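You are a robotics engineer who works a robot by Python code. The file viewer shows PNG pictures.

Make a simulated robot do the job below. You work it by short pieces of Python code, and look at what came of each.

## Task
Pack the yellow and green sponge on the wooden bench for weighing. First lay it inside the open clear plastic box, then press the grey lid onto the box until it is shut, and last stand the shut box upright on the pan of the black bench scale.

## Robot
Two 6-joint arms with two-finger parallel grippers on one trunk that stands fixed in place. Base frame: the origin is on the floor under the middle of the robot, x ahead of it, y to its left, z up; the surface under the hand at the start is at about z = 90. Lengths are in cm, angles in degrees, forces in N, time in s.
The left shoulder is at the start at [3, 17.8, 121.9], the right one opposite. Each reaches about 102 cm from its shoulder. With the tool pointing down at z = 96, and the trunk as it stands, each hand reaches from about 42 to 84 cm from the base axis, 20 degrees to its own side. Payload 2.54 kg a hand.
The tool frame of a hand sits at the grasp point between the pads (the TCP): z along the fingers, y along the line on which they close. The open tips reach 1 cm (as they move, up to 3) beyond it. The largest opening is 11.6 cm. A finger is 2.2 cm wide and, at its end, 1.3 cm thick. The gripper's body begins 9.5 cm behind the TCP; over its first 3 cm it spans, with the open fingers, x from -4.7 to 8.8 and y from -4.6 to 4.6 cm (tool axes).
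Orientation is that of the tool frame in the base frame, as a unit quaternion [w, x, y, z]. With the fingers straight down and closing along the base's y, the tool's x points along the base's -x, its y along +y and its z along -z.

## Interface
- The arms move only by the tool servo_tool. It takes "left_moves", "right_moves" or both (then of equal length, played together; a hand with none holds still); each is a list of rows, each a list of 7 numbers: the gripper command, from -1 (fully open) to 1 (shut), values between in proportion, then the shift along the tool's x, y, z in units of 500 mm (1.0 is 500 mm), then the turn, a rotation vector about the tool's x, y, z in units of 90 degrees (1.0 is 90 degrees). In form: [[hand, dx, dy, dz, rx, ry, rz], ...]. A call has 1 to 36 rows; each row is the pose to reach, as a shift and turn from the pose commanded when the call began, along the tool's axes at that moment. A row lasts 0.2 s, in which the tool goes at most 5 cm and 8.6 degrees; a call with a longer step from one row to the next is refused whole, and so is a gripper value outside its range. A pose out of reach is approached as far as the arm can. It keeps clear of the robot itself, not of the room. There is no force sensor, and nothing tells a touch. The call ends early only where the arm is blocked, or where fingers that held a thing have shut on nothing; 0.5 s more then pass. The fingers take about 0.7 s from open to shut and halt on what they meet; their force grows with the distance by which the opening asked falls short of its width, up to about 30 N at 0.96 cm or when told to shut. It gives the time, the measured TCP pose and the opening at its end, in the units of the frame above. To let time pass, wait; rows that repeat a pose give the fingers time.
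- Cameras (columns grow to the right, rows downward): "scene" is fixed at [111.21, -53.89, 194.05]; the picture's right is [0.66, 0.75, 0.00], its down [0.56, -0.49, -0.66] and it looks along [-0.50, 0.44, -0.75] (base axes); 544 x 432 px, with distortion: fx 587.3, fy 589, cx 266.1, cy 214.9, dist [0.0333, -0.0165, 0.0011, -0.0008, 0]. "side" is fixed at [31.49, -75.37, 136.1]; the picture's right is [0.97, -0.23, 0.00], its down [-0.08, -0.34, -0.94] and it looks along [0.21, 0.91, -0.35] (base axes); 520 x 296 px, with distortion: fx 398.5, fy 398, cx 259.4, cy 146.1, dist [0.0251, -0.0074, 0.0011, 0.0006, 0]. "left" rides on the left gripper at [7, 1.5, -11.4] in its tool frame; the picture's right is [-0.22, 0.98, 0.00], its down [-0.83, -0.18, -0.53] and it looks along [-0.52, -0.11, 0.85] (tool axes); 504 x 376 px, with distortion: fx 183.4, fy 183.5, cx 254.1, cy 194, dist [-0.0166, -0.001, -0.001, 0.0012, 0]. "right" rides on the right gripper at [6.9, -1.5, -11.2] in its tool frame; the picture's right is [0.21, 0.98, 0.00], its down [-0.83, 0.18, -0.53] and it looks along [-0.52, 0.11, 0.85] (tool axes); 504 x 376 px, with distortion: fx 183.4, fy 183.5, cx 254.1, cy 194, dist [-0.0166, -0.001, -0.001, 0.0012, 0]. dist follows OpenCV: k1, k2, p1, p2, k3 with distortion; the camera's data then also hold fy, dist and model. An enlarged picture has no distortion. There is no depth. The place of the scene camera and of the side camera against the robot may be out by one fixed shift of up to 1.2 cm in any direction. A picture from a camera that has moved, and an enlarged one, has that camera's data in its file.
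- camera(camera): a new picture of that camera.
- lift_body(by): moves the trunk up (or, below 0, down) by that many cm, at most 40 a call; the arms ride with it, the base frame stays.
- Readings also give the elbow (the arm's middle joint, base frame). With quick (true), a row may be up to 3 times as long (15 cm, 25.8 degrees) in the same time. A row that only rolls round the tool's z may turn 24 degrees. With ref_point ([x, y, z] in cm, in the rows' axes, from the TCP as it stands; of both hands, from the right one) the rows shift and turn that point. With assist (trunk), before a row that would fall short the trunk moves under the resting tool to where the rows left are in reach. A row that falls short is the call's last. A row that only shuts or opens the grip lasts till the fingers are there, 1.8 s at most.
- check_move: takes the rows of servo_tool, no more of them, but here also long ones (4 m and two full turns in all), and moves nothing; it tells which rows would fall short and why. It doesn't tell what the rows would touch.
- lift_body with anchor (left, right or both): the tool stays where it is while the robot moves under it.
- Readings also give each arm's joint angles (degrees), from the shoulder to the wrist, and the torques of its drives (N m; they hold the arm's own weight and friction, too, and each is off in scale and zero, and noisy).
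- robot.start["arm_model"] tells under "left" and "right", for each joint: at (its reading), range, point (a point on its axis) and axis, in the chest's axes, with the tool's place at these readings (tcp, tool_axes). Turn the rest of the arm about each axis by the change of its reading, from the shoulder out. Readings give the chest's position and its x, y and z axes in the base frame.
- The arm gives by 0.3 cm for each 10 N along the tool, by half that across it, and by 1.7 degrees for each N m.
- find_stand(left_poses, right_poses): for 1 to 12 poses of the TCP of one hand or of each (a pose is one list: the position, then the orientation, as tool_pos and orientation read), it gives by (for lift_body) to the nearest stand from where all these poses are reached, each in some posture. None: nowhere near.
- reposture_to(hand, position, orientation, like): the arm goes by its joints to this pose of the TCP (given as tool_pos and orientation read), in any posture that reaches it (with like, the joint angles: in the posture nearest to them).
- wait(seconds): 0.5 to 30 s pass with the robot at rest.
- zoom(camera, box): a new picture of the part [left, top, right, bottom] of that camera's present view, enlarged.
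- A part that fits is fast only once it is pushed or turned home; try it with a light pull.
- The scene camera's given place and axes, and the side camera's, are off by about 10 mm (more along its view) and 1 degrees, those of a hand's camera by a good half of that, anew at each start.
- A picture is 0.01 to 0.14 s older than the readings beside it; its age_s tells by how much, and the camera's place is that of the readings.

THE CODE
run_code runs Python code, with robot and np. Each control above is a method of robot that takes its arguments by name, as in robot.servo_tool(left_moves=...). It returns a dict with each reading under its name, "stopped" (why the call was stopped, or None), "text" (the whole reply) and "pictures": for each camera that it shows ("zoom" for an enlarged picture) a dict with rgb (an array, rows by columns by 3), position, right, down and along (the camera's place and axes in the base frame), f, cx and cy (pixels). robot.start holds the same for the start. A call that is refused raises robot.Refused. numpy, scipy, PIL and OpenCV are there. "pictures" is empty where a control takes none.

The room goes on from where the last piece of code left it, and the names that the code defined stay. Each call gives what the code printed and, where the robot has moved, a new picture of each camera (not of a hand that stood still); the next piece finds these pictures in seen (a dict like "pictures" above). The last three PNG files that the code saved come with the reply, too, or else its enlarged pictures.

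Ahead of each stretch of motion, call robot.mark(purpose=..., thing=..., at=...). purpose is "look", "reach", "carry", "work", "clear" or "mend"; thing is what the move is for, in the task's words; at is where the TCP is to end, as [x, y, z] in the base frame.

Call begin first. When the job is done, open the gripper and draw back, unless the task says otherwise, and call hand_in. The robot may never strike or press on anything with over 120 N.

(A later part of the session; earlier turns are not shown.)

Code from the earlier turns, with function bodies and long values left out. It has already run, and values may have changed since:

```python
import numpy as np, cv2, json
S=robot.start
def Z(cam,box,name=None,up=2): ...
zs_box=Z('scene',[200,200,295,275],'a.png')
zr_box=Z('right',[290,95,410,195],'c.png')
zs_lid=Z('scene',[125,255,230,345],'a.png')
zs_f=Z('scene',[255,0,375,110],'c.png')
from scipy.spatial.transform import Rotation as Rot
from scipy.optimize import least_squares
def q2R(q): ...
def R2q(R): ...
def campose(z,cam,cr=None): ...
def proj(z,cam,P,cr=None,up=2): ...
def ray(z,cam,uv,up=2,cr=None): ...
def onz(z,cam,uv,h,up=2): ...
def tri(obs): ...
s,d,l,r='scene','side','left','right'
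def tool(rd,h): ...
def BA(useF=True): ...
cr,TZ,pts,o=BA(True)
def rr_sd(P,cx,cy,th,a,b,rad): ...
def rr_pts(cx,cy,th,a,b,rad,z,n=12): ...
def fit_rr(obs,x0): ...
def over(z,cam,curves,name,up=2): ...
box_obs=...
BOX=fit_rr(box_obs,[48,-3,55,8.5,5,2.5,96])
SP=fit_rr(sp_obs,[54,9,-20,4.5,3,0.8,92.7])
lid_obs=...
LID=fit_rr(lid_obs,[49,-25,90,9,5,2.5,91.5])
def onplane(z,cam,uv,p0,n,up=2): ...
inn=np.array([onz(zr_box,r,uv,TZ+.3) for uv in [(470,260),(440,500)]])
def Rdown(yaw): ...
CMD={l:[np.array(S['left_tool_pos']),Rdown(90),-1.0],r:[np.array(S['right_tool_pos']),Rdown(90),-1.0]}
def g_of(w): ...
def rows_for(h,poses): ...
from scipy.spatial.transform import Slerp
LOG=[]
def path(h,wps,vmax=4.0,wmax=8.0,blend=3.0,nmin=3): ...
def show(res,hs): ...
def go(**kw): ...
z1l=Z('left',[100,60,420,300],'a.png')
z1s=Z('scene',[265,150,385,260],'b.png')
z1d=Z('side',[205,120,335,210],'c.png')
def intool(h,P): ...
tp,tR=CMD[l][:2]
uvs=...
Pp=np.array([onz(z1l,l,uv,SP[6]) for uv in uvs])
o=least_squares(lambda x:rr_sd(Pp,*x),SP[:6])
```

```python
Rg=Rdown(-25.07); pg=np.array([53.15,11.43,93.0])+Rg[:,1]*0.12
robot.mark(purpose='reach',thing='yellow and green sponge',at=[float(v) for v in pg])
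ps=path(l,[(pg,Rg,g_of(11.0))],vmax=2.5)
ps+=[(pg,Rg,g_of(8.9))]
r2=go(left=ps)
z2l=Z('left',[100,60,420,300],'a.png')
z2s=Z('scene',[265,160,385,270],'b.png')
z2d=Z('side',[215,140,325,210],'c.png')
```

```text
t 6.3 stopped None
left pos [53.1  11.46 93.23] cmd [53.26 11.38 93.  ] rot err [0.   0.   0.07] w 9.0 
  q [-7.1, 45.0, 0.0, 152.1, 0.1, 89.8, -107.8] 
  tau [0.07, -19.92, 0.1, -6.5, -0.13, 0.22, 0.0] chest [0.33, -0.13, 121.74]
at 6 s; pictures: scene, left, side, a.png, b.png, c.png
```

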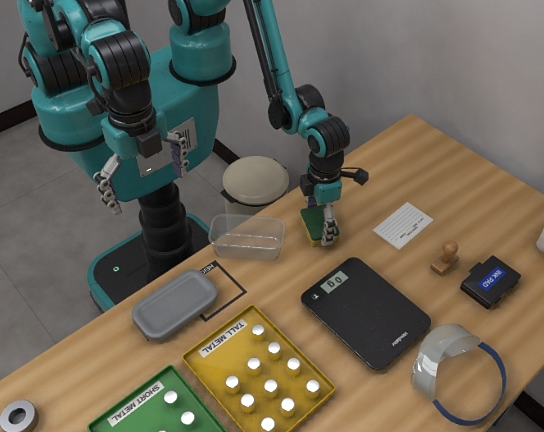

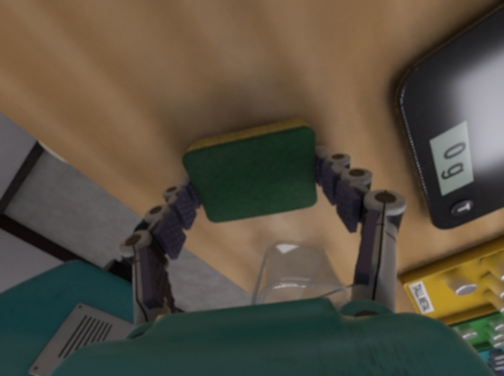

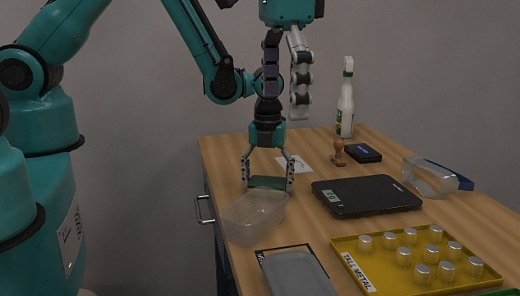

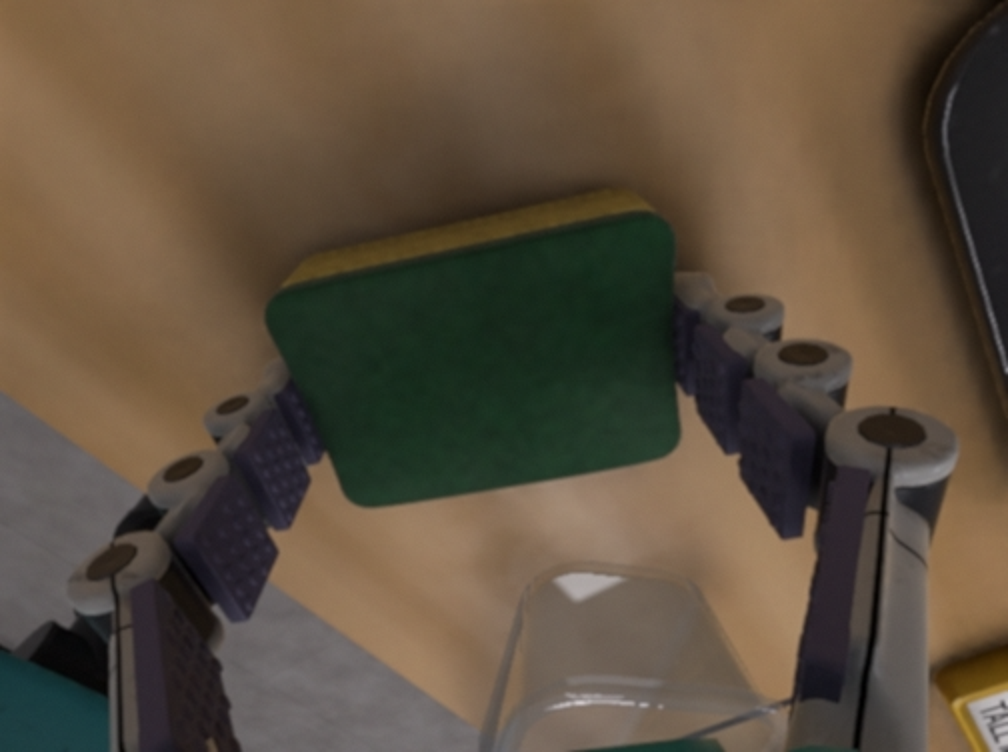

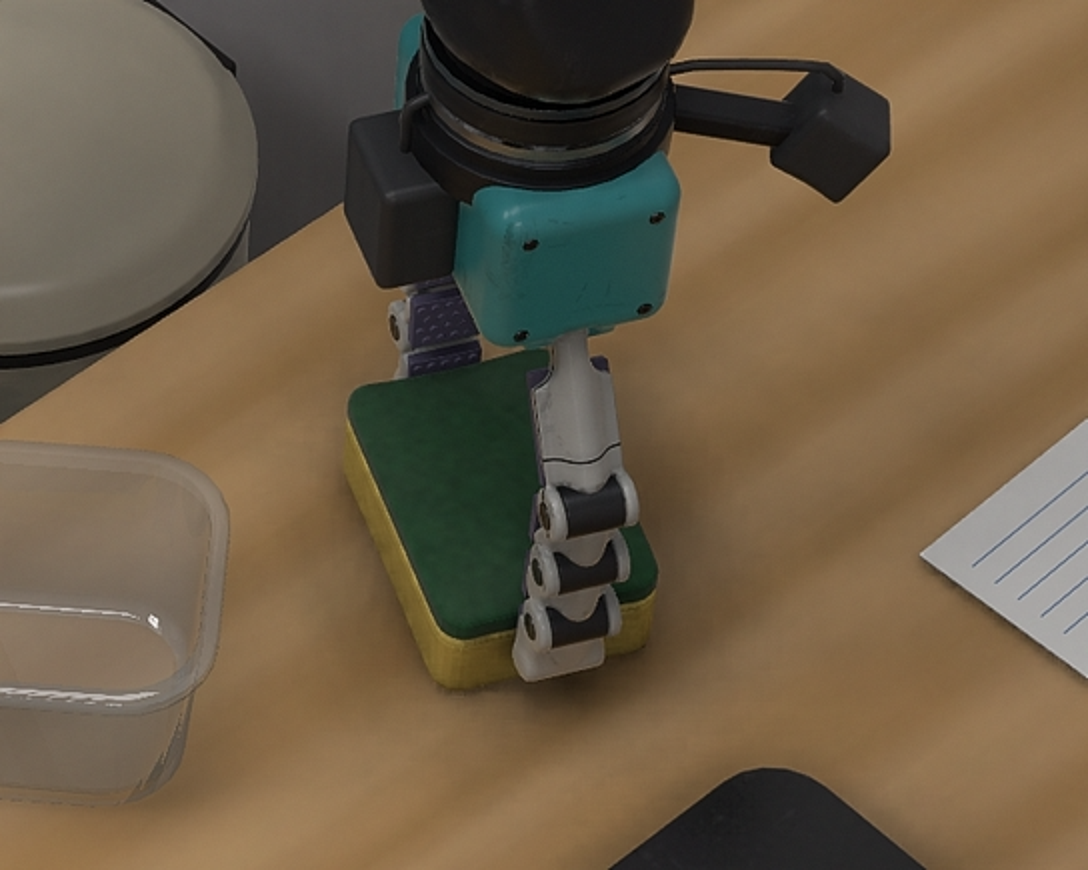

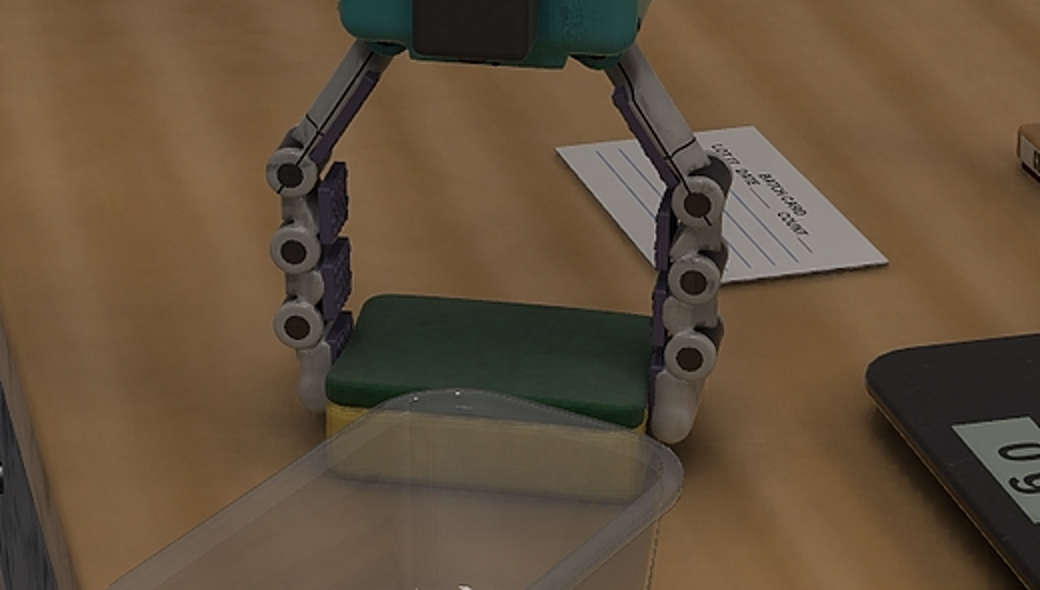

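```python
tp,tR=CMD[l][:2]
for nm,uv in [('k1+',(689,360)),('k1-',(295,327)),('k3+',(697,205)),('k3-',(289,175))]:
    print(nm,intool(l,onplane(z2d,d,uv,tp+tR@np.array([-1.35,0,0]),tR[:,0])).round(2))
print(intool(l,tri([(z2s,s,(531,626)),(z2d,d,(689,360))])))
off=intool(l,[SP[0],SP[1],93.0]); Rb=Rdown(BOX[2]); g=CMD[l][2]
pb=np.array([BOX[0],BOX[1],99.8])-Rb@off
robot.mark(purpose='carry',thing='yellow and green sponge',at=[float(pb[0]),float(pb[1]),93.4])
r3=go(left=path(l,[(pg+[0,0,8.3],Rdown(-15),g),(pb+[0,0,1.7],Rb,g),(pb,Rb,g)],blend=2.5))
z3l=Z('left',[100,60,420,300],'a.png')
z3s=Z('scene',[190,165,310,275],'b.png')
z3d=Z('side',[195,155,325,250],'c.png')
```

```text
k1+ [-1.35  5.58 -0.55]
k1- [-1.35 -5.94 -0.57]
k3+ [-1.35  5.71 -5.34]
k3- [-1.35 -6.01 -5.35]
[-1.1970649   5.55465942 -0.48103045]
t 9.3 stopped None
left pos [ 46.55  -3.84 100.02] cmd [46.67 -3.96 99.8 ] rot err [ 0.26  0.02 -0.1 ] w 8.95 
  q [-26.6, 33.4, 0.0, 144.6, -0.3, 89.9, -19.7] 
  tau [0.21, -18.19, 0.53, -7.75, 0.11, 0.12, -0.08] chest [0.29, -0.12, 121.65]
at 9 s; pictures: scene, left, side, a.png, b.png, c.png
```

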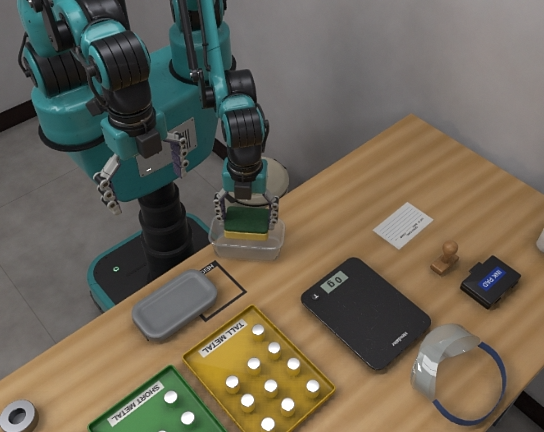

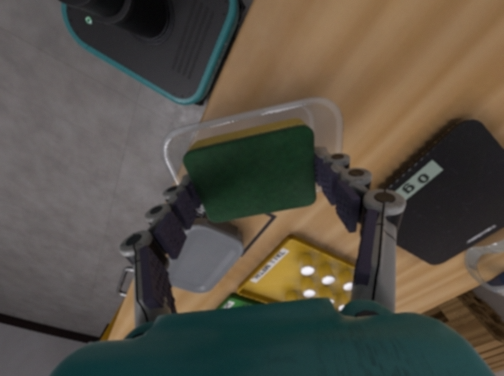

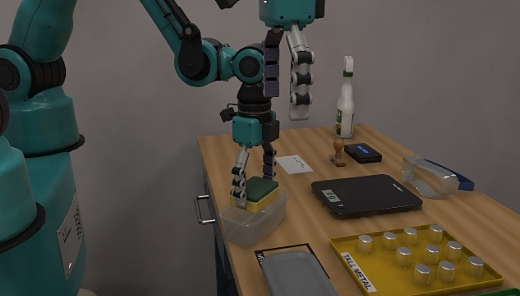

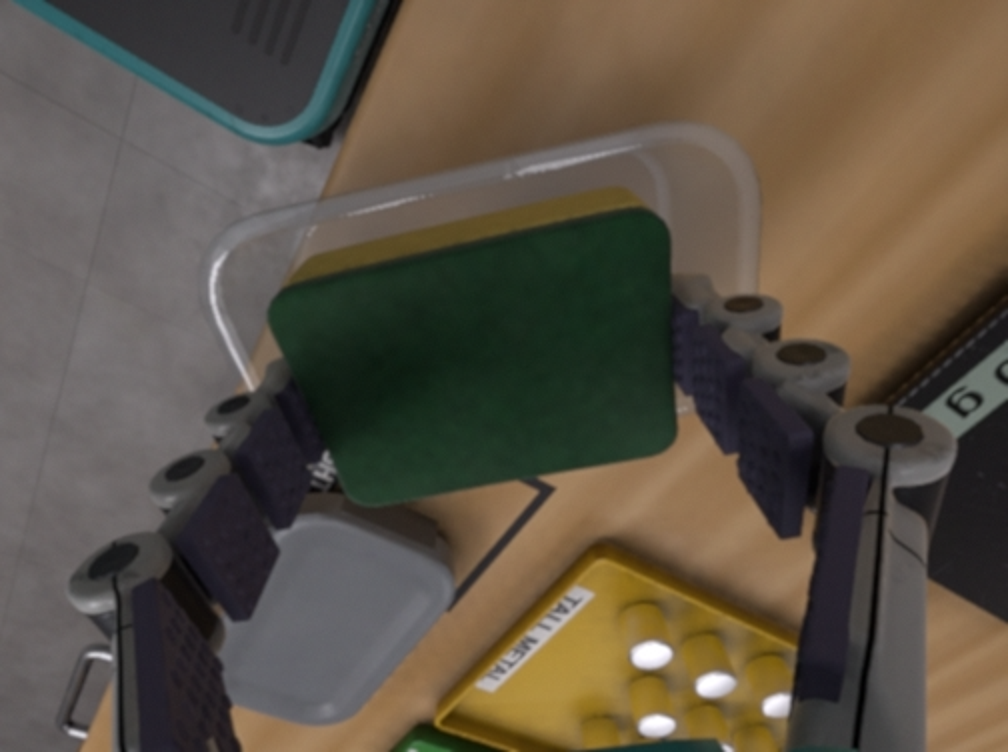

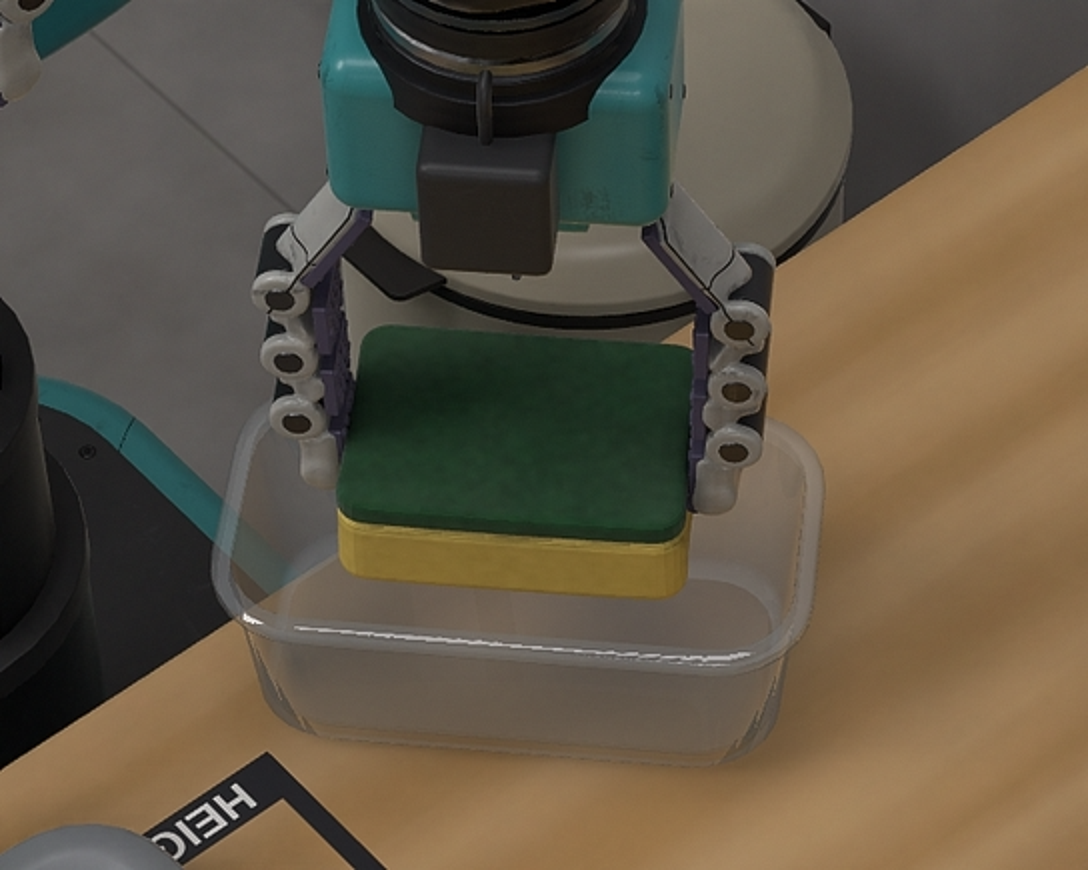

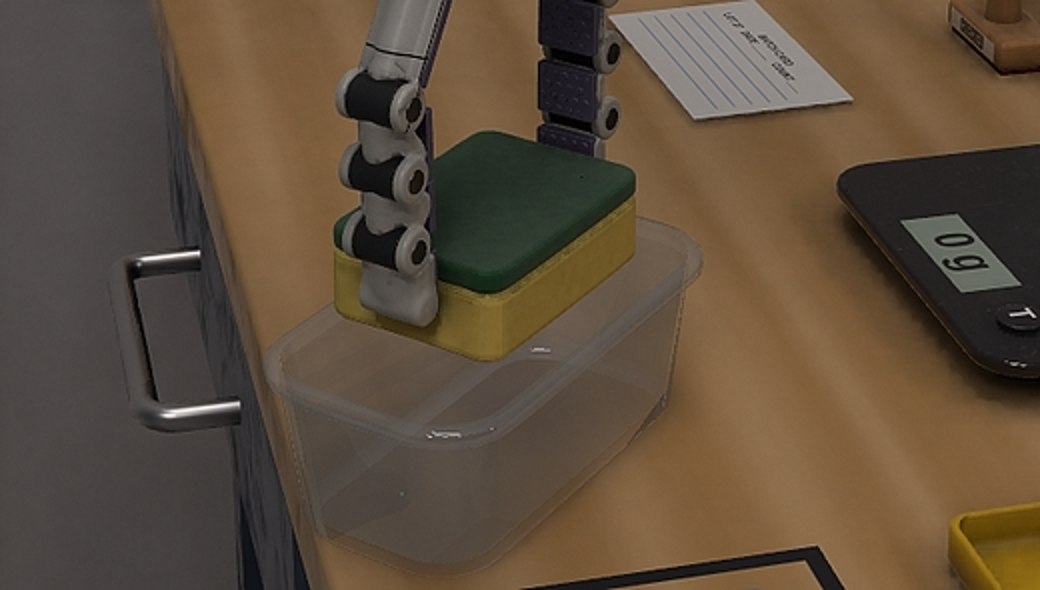

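```python
for nm,a,b in [('k1-',(297,423),(420,251)),('k1+',(733,453),(612,117)),('k2-',(288,362),(417,182)),('k2+',(736,392),(613,52))]:
    P=tri([(z3s,s,a),(z3d,d,b)]); print(nm,P.round(2),intool(l,P).round(2))
def fit_fixed(obs,x0,free):
    x0=np.array(x0,float)
    def res(v):
        x=x0.copy(); x[free]=v
        return np.concatenate([rr_sd(np.array([onz(z,c,uv,x[6]) for uv in uvs]),*x[:6]) for z,c,uvs in obs])
    o=least_squares(res,x0[free],loss='soft_l1',f_scale=0.1); x0[free]=o.x; print(x0.round(2),'rms',np.sqrt((o.fun**2).mean()).round(3)); return x0
B2=fit_rr([box_obs[0],box_obs[3]],BOX)
sp=SP.copy(); sp[:3]=BOX[:3]; sp[6]+=6.8
for z,c,n in((z3l,l,'a.png'),(z3s,s,'b.png'),(z3d,d,'c.png')):
    over(z,c,[rr_pts(*BOX),rr_pts(*sp),rr_pts(*sp[:6],TZ+6.8)],n)
```

```text
k1- [ 43.32  -8.77 100.39] [-1.15 -5.75 -0.59]
k1+ [ 51.54  -0.86 100.39] [-1.14  5.65 -0.59]
k2- [ 43.26  -8.82 102.74] [-1.14 -5.83 -2.94]
k2+ [ 51.57  -0.81 102.76] [-1.12  5.71 -2.96]
[46.61 -4.04 43.39  8.19  4.66  2.91 95.45] rms 0.076
at 9 s; pictures: a.png, b.png, c.png
```

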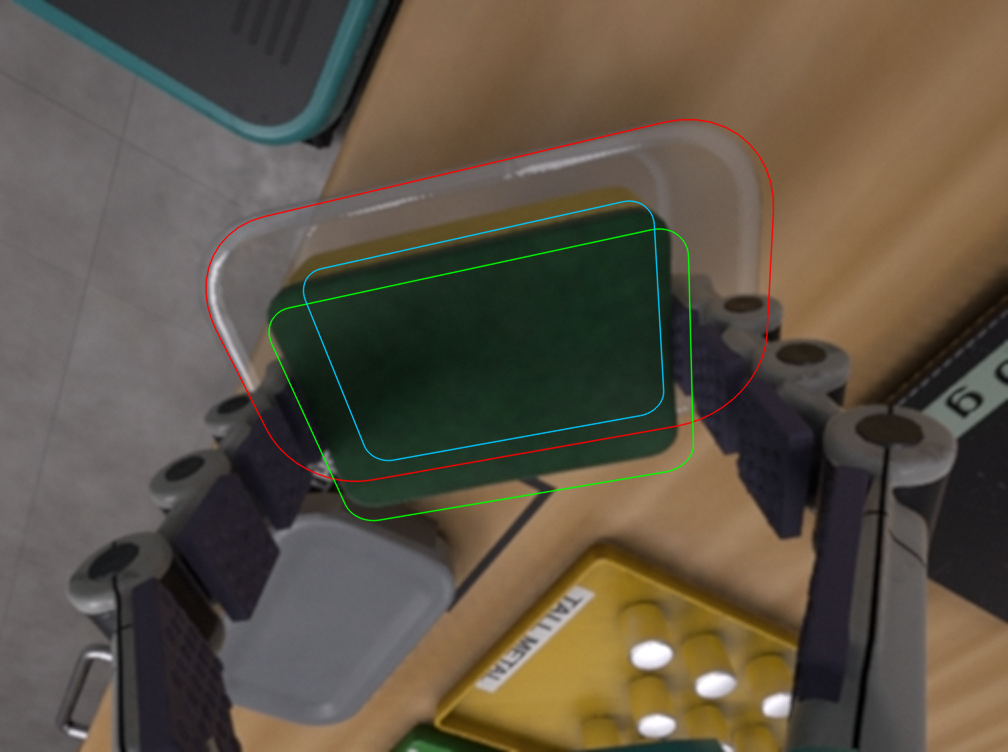

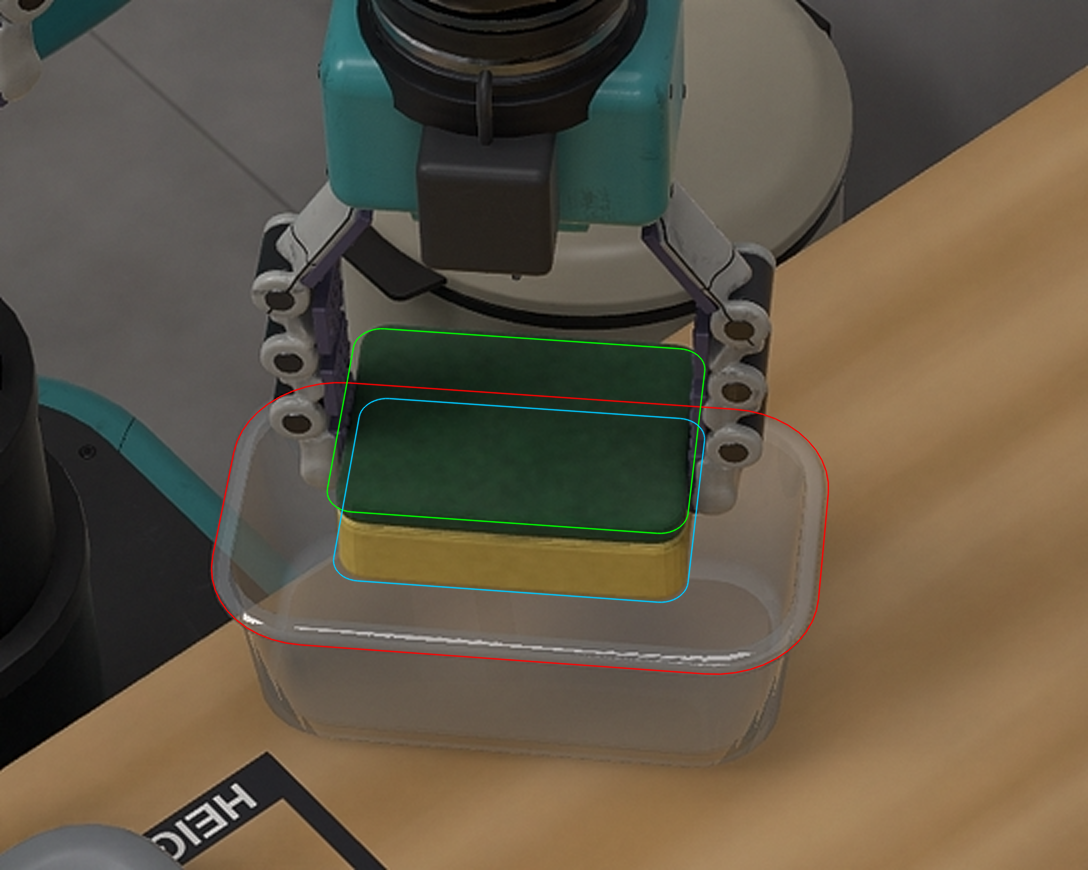

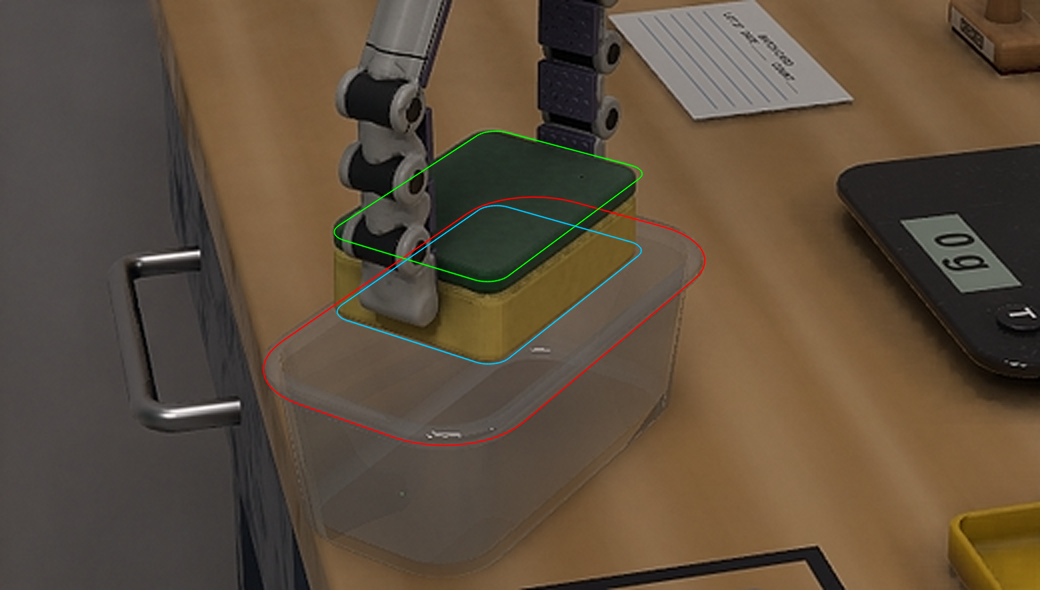

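```python
Rb=Rdown(43.6)
pd_=pb+Rb@np.array([-0.1,-0.04,0]); pd_[2]=93.25
robot.mark(purpose='carry',thing='yellow and green sponge',at=[float(v) for v in pd_])
ps=path(l,[(pd_,Rb,g)],vmax=1.8)
ps+=[(pd_,Rb,g_of(9.9))]
r4=go(left=ps)
z4l=Z('left',[100,60,420,300],'a.png')
z4s=Z('scene',[190,175,310,275],'b.png')
z4d=Z('side',[195,155,325,250],'c.png')
```

```text
t 11.0 stopped None
left pos [46.88 -4.1  93.52] cmd [46.71 -4.06 93.25] rot err [0.26 0.02 0.14] w 9.83 
  q [-26.8, 43.4, 0.0, 153.9, -0.3, 89.9, -19.6] 
  tau [-0.14, -19.66, 0.63, -6.39, 0.01, 0.15, -0.04] chest [0.3, -0.13, 121.65]
at 11 s; pictures: scene, left, side, a.png, b.png, c.png
```

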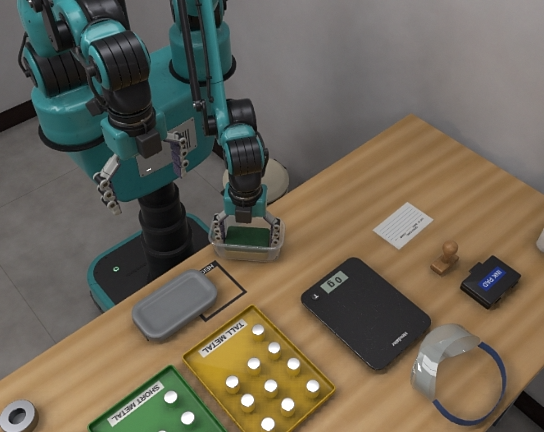

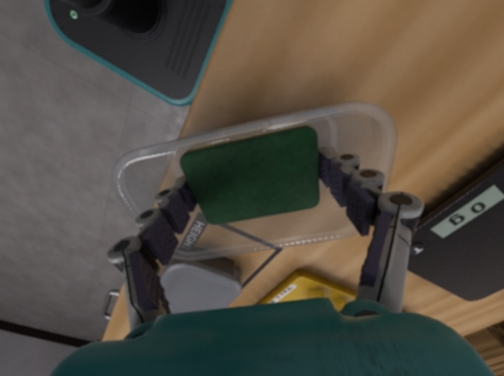

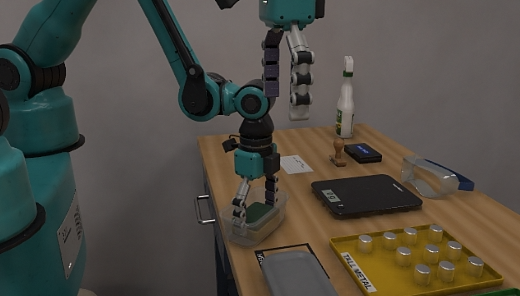

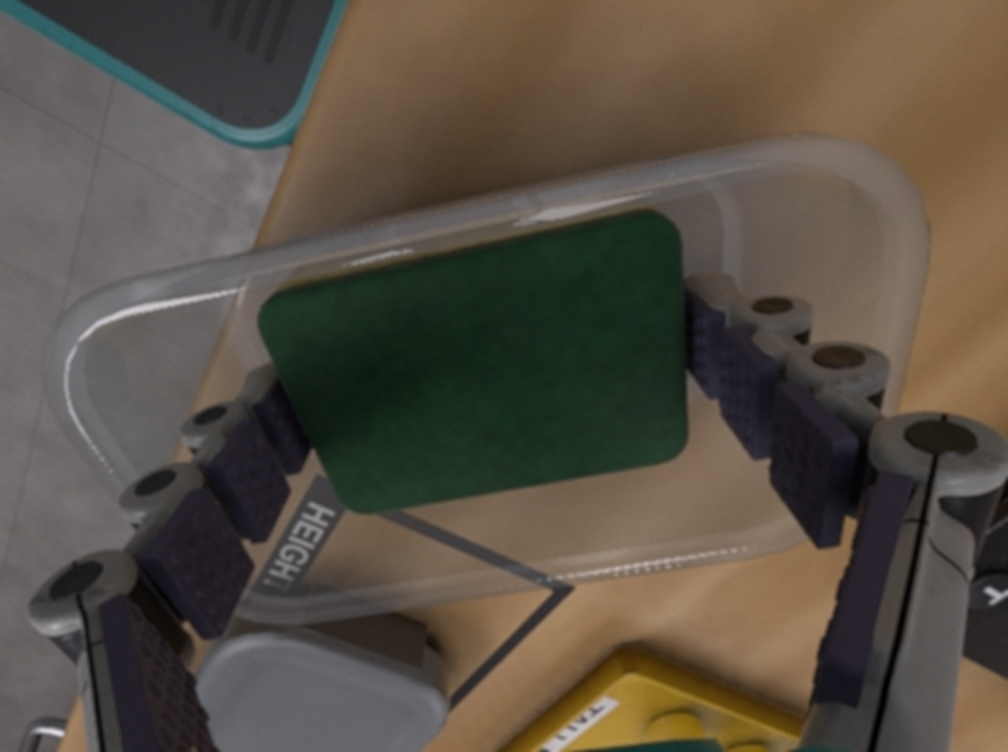

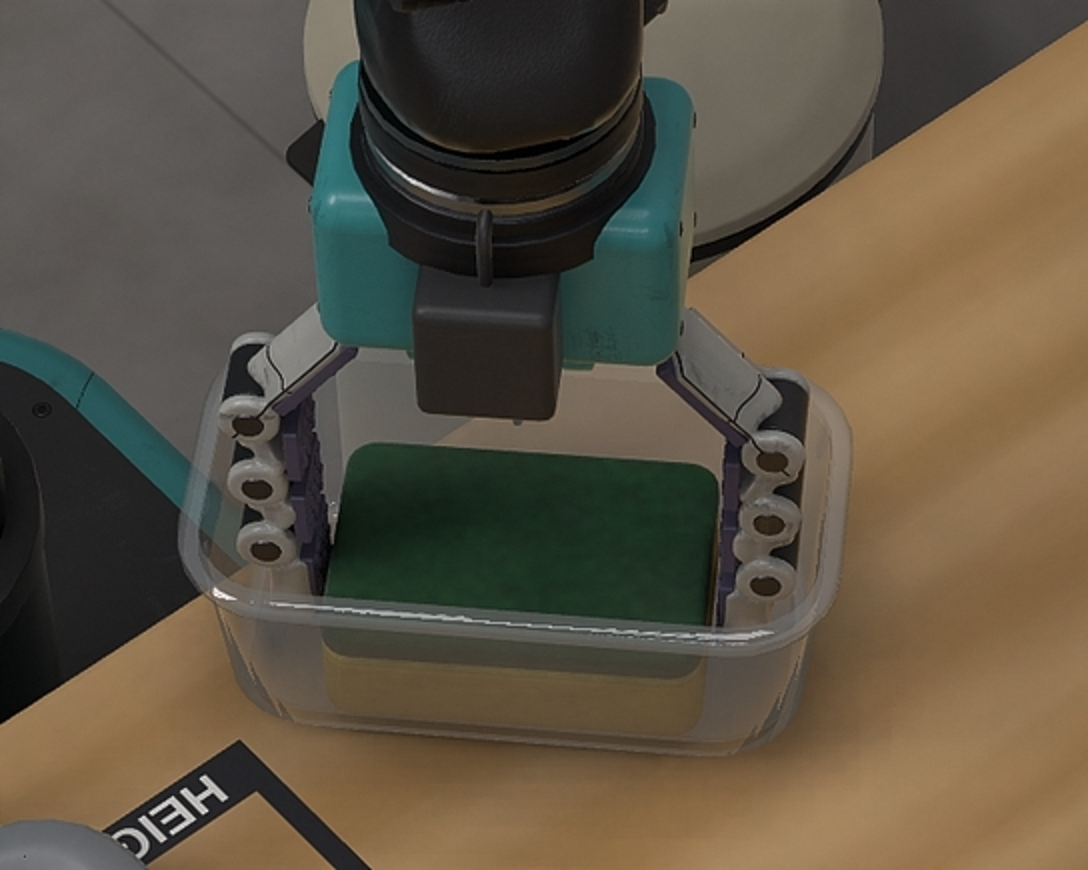

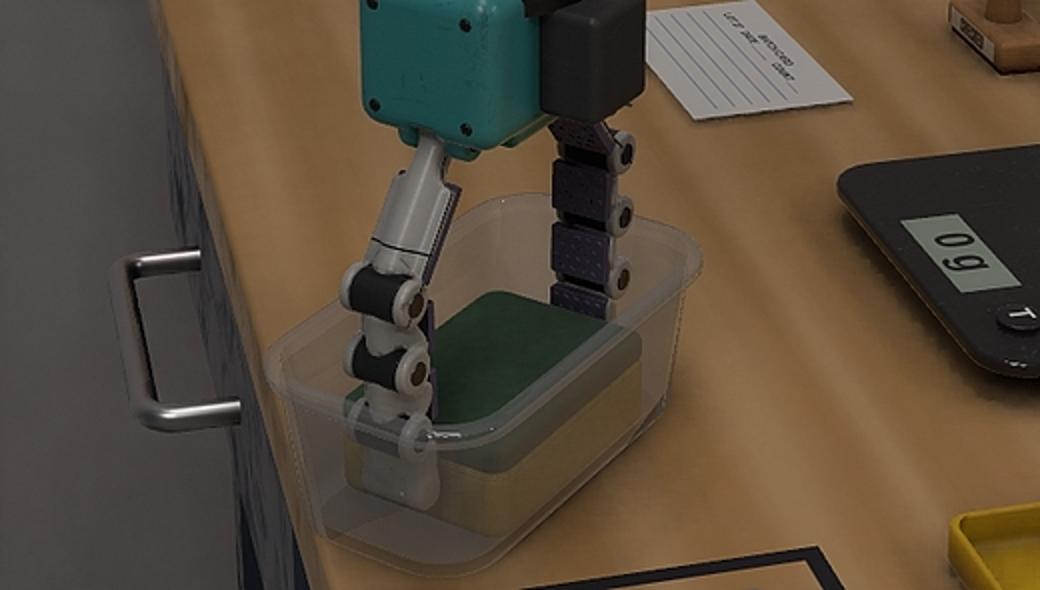

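```python
g=CMD[l][2]
robot.mark(purpose='clear',thing='yellow and green sponge',at=[42,19,110])
r5=go(left=path(l,[(pd_+[0,0,9],Rb,g),([42,19,110],Rb,g)],vmax=3.5,blend=3.0))
CMD[r][0]=np.array([45.93,-24.06,122.7])
robot.mark(purpose='reach',thing='grey lid',at=[48.98,-24.97,92.3])
r6=go(right=path(r,[([48.98,-24.97,95.5],Rdown(180.1),-1)],wmax=8.4))
z6r=Z('right',[60,50,440,320],'a.png')
z6s=Z('scene',[115,225,245,350],'b.png')
z6d=Z('side',[225,205,365,296],'c.png')
```

```text
t 13.9 stopped None
left pos [ 41.98  19.17 110.16] cmd [ 42.  19. 110.] rot err [-0.11  0.05 -0.01] w 9.83 
  q [2.1, 7.4, 0.0, 132.4, 0.1, 89.9, -48.5] 
  tau [0.21, -12.28, 0.32, -10.18, -0.05, 0.13, -0.04] chest [0.32, 0.1, 121.77]
t 17.9 stopped None
right pos [ 49.16 -24.87  95.4 ] cmd [ 48.98 -24.97  95.5 ] rot err [ 0.16  0.16 -0.18] w 11.58 
  q [8.8, 38.5, 0.0, 153.9, 0.0, 90.0, -98.7] 
  tau [0.49, -20.13, 0.37, -5.83, -0.31, 0.03, 0.21] chest [0.37, 0.09, 121.77]
at 18 s; pictures: scene, right, left, side, a.png, b.png, c.png
```

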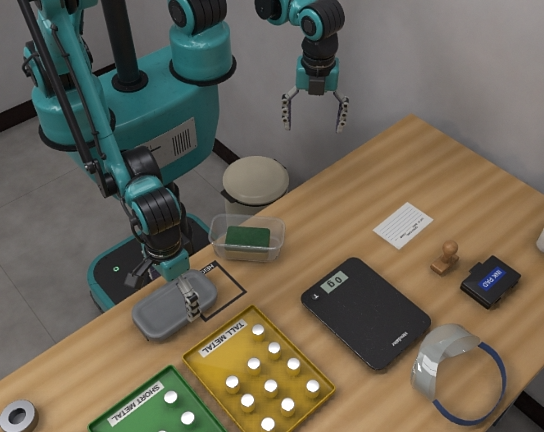

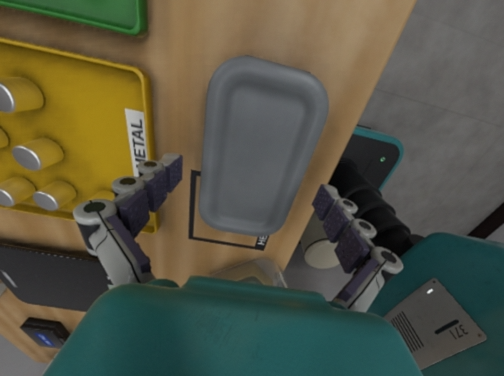

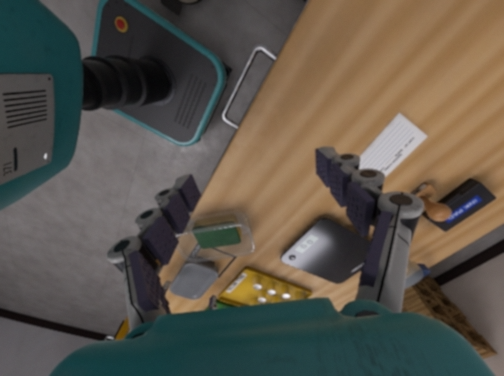

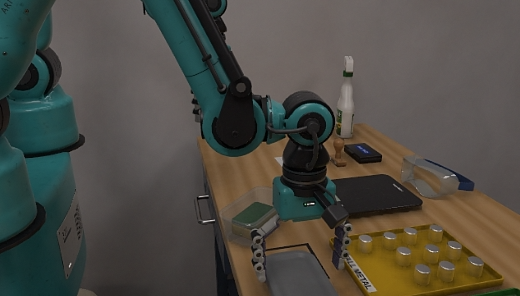

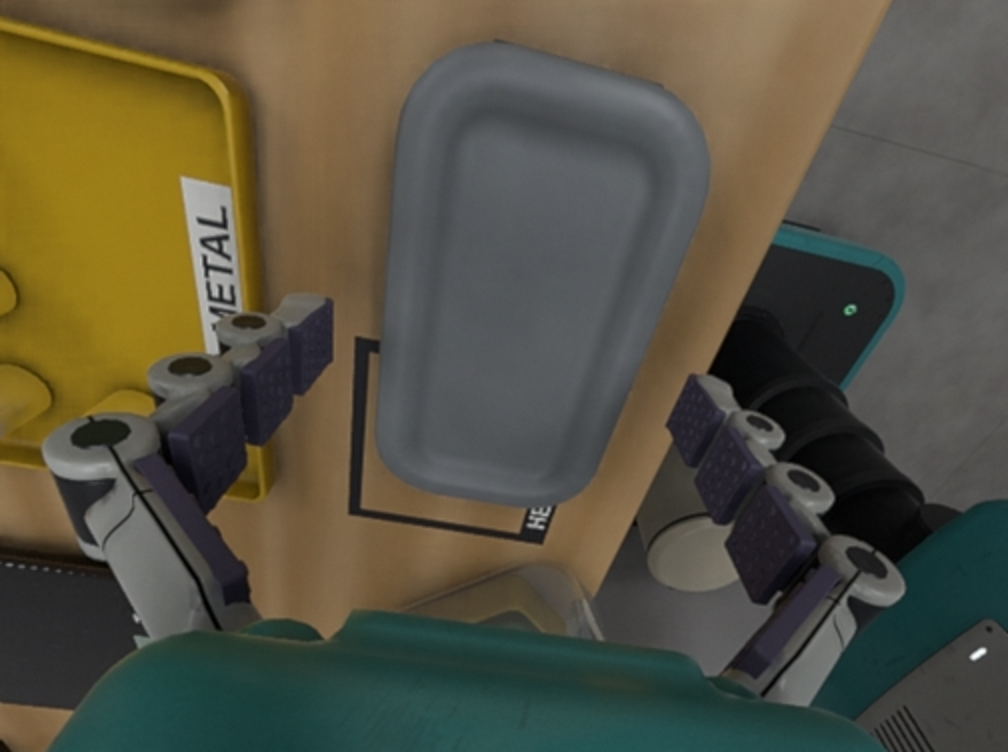

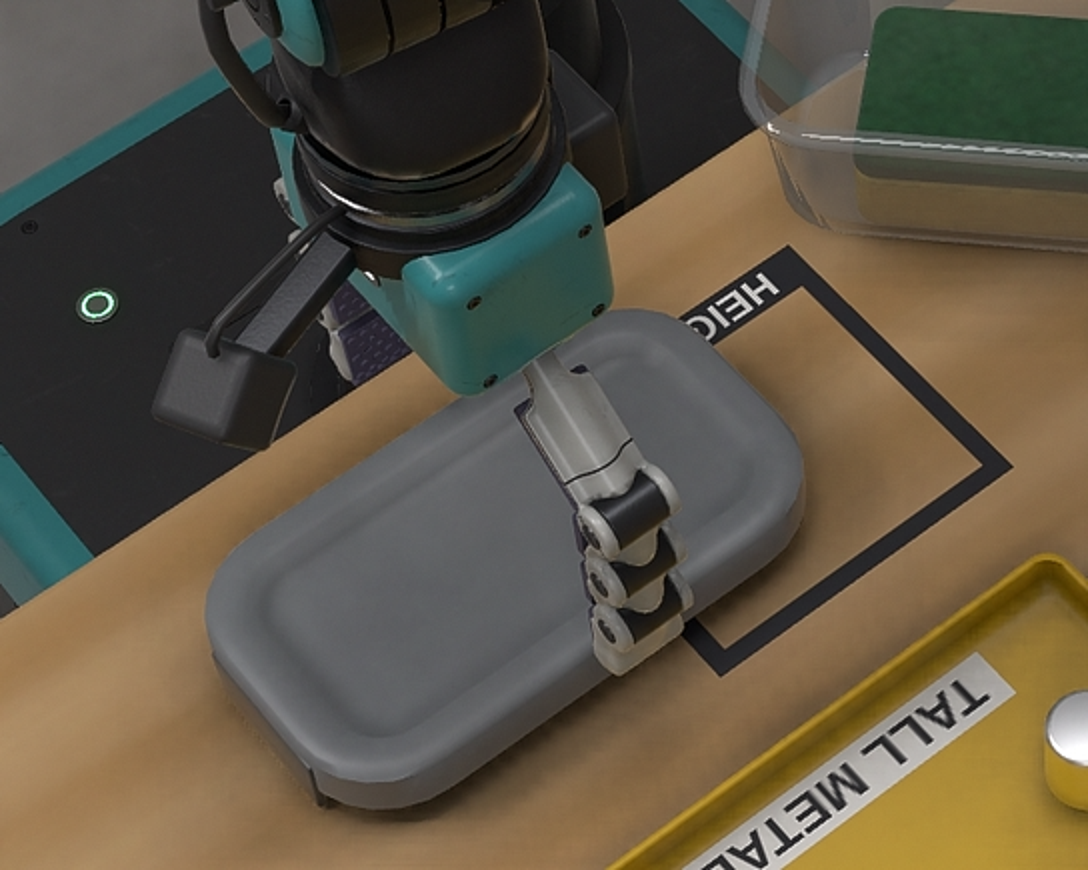

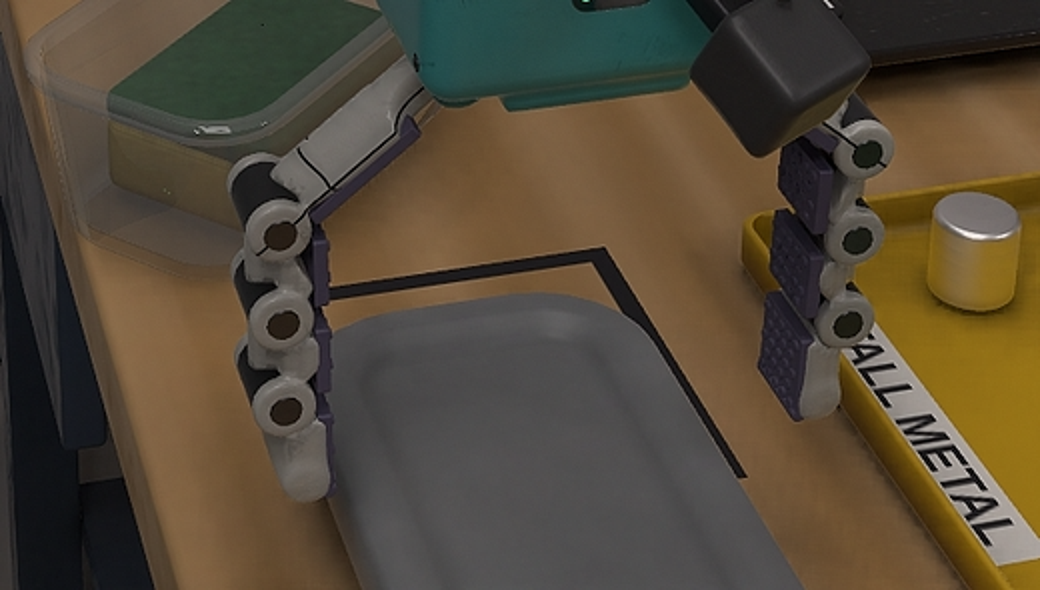

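```python
for nm,a,b in [('k1-',(607,630),(848,323)),('k2-',(598,583),(857,241)),('k3-',(590,533),(866,154)),('tip++',(356,387),(334,497))]:
    P=tri([(z6s,s,a),(z6d,d,b)]); print(nm,P.round(2),intool(r,P).round(2))
tp,tR=CMD[r][:2]
for nm,uv in [('k1-',(848,323)),('k1+',(285,411)),('k3-',(866,154)),('k3+',(280,236))]:
    print(nm,intool(r,onplane(z6d,d,uv,tp+tR@np.array([1.25,0,0]),tR[:,0])).round(2))
lid6=[(400,120),(430,66),(470,44),(580,62),(690,110),(710,170),(670,295),(630,390),(590,480),(540,506),(470,500),(400,477),(377,440),(383,320),(391,210)]
fit_fixed([(z6r,r,lid6)],LID,[0,1,2,3,4,5])
for n,uv in [('A',(544,545)),('B',(349,514)),('C',(356,336))]:
    print(n,onz(z6r,r,uv,pts[n][2]).round(2),pts[n].round(2))
print(z6r['position']-CMD[r][1]@np.array([6.9,-1.5,-11.2]))
fit_fixed([lid_obs[0],lid_obs[3]],LID,[0,1,2,3,4,5,6])
# skirt bottom and tab
print(onplane(zs_lid,s,(600,693),np.array([LID[0]+LID[4],0,0]),np.array([1,0,0])))
print(onplane(zs_lid,s,(262,832),np.array([0,LID[1]-LID[3]-.1,0]),np.array([0,1,0])),onplane(zs_lid,s,(246,777),np.array([0,LID[1]-LID[3]-.1,0]),np.array([0,1,0])))
zb=Z('scene',[200,200,295,275]); over(zb,s,[rr_pts(*BOX)],'a.png')
zt=Z('scene',[125,305,175,348],'b.png')
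```

```text
k1- [ 56.14 -26.04  96.99] [ 1.08 -7.15 -1.49]
k2- [ 56.17 -26.06  99.36] [ 1.1  -7.18 -3.86]
k3- [ 56.21 -26.05 101.78] [ 1.09 -7.23 -6.28]
tip++ [ 43.26 -25.97  94.3 ] [0.99 5.72 1.2 ]
k1- [ 1.25 -7.06 -1.64]
k1+ [ 1.25  6.96 -1.69]
k3- [ 1.25 -7.17 -6.36]
k3+ [ 1.25  7.04 -6.44]
[ 48.8  -24.82  90.1    8.35   4.78   3.1   92.19] rms 0.03
A [ 44.26 -11.48  89.74] [ 44.52 -11.56  89.74]
B [ 55.13 -11.49  89.75] [ 55.38 -11.57  89.75]
C [ 55.17 -22.24  89.74] [ 55.45 -22.44  89.74]
[ 49.05795952 -24.8526285   95.43      ]
[ 48.99 -24.99  89.94   8.48   4.87   3.1   92.24] rms 0.041
[ 53.86135674 -26.57962118  90.58926906]
[ 52.0750895  -33.53978681  90.68856314] [ 52.13174655 -33.53978681  92.94189033]
at 18 s; pictures: a.png, b.png
```

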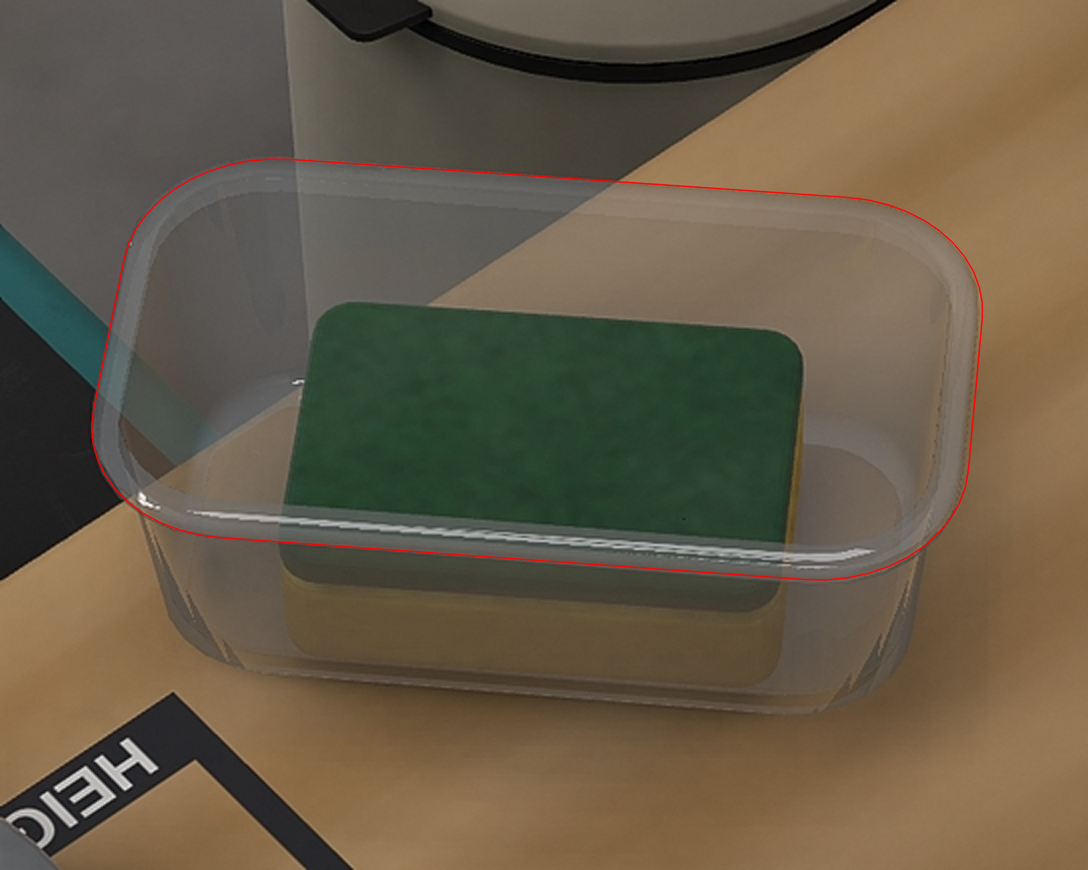

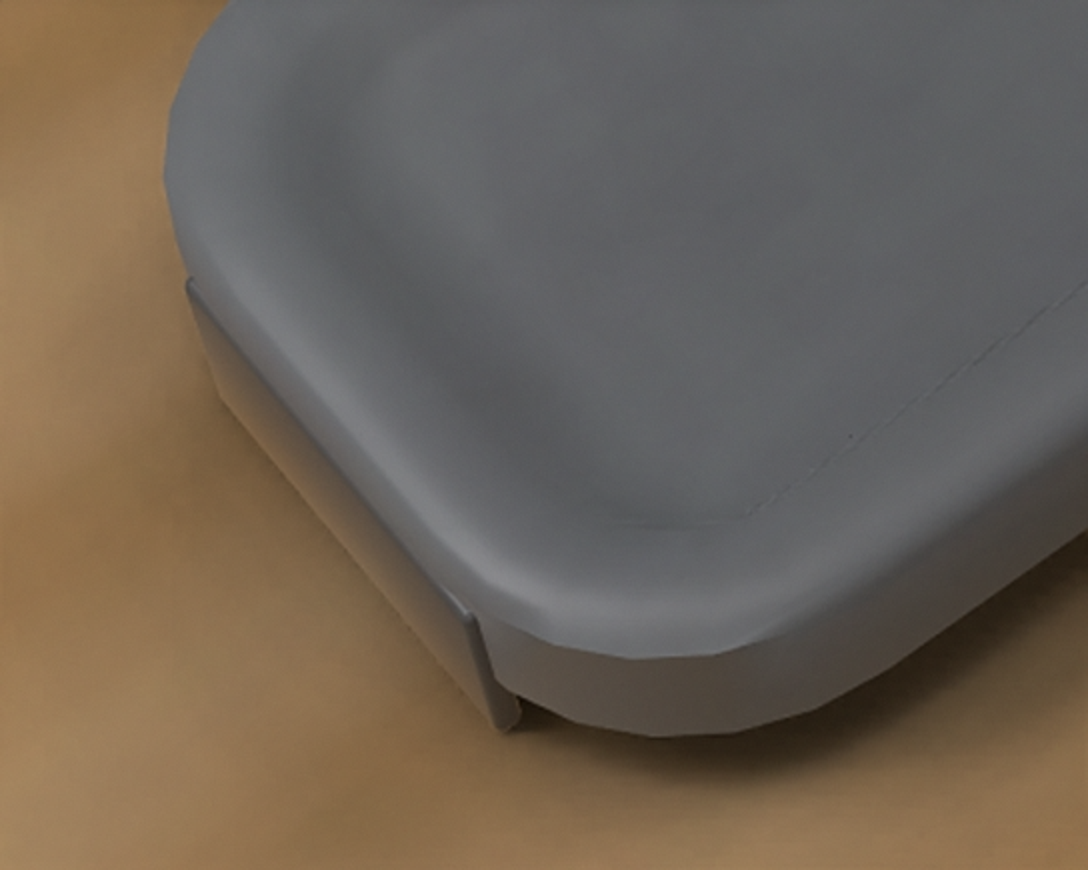

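```python
Rl=Rdown(180.1); pl=np.array([48.93,-25.03,92.3])
robot.mark(purpose='reach',thing='grey lid',at=[float(v) for v in pl])
ps=path(r,[(pl,Rl,g_of(11.2))],vmax=2.0)
ps+=[(pl,Rl,g_of(8.4))]
r7=go(right=ps)
z7r=Z('right',[60,40,440,320],'a.png')
z7s=Z('scene',[115,235,245,350],'b.png')
z7d=Z('side',[225,205,365,296],'c.png')
```

```text
t 19.8 stopped None
right pos [ 48.93 -25.07  92.42] cmd [ 48.93 -25.03  92.3 ] rot err [ 0.16  0.16 -0.18] w 9.74 
  q [9.0, 43.5, 0.0, 158.6, 0.1, 90.0, -98.9] 
  tau [0.19, -20.35, 0.34, -5.0, -0.26, 0.03, 0.24] chest [0.37, 0.09, 121.78]
at 20 s; pictures: scene, right, side, a.png, b.png, c.png
```

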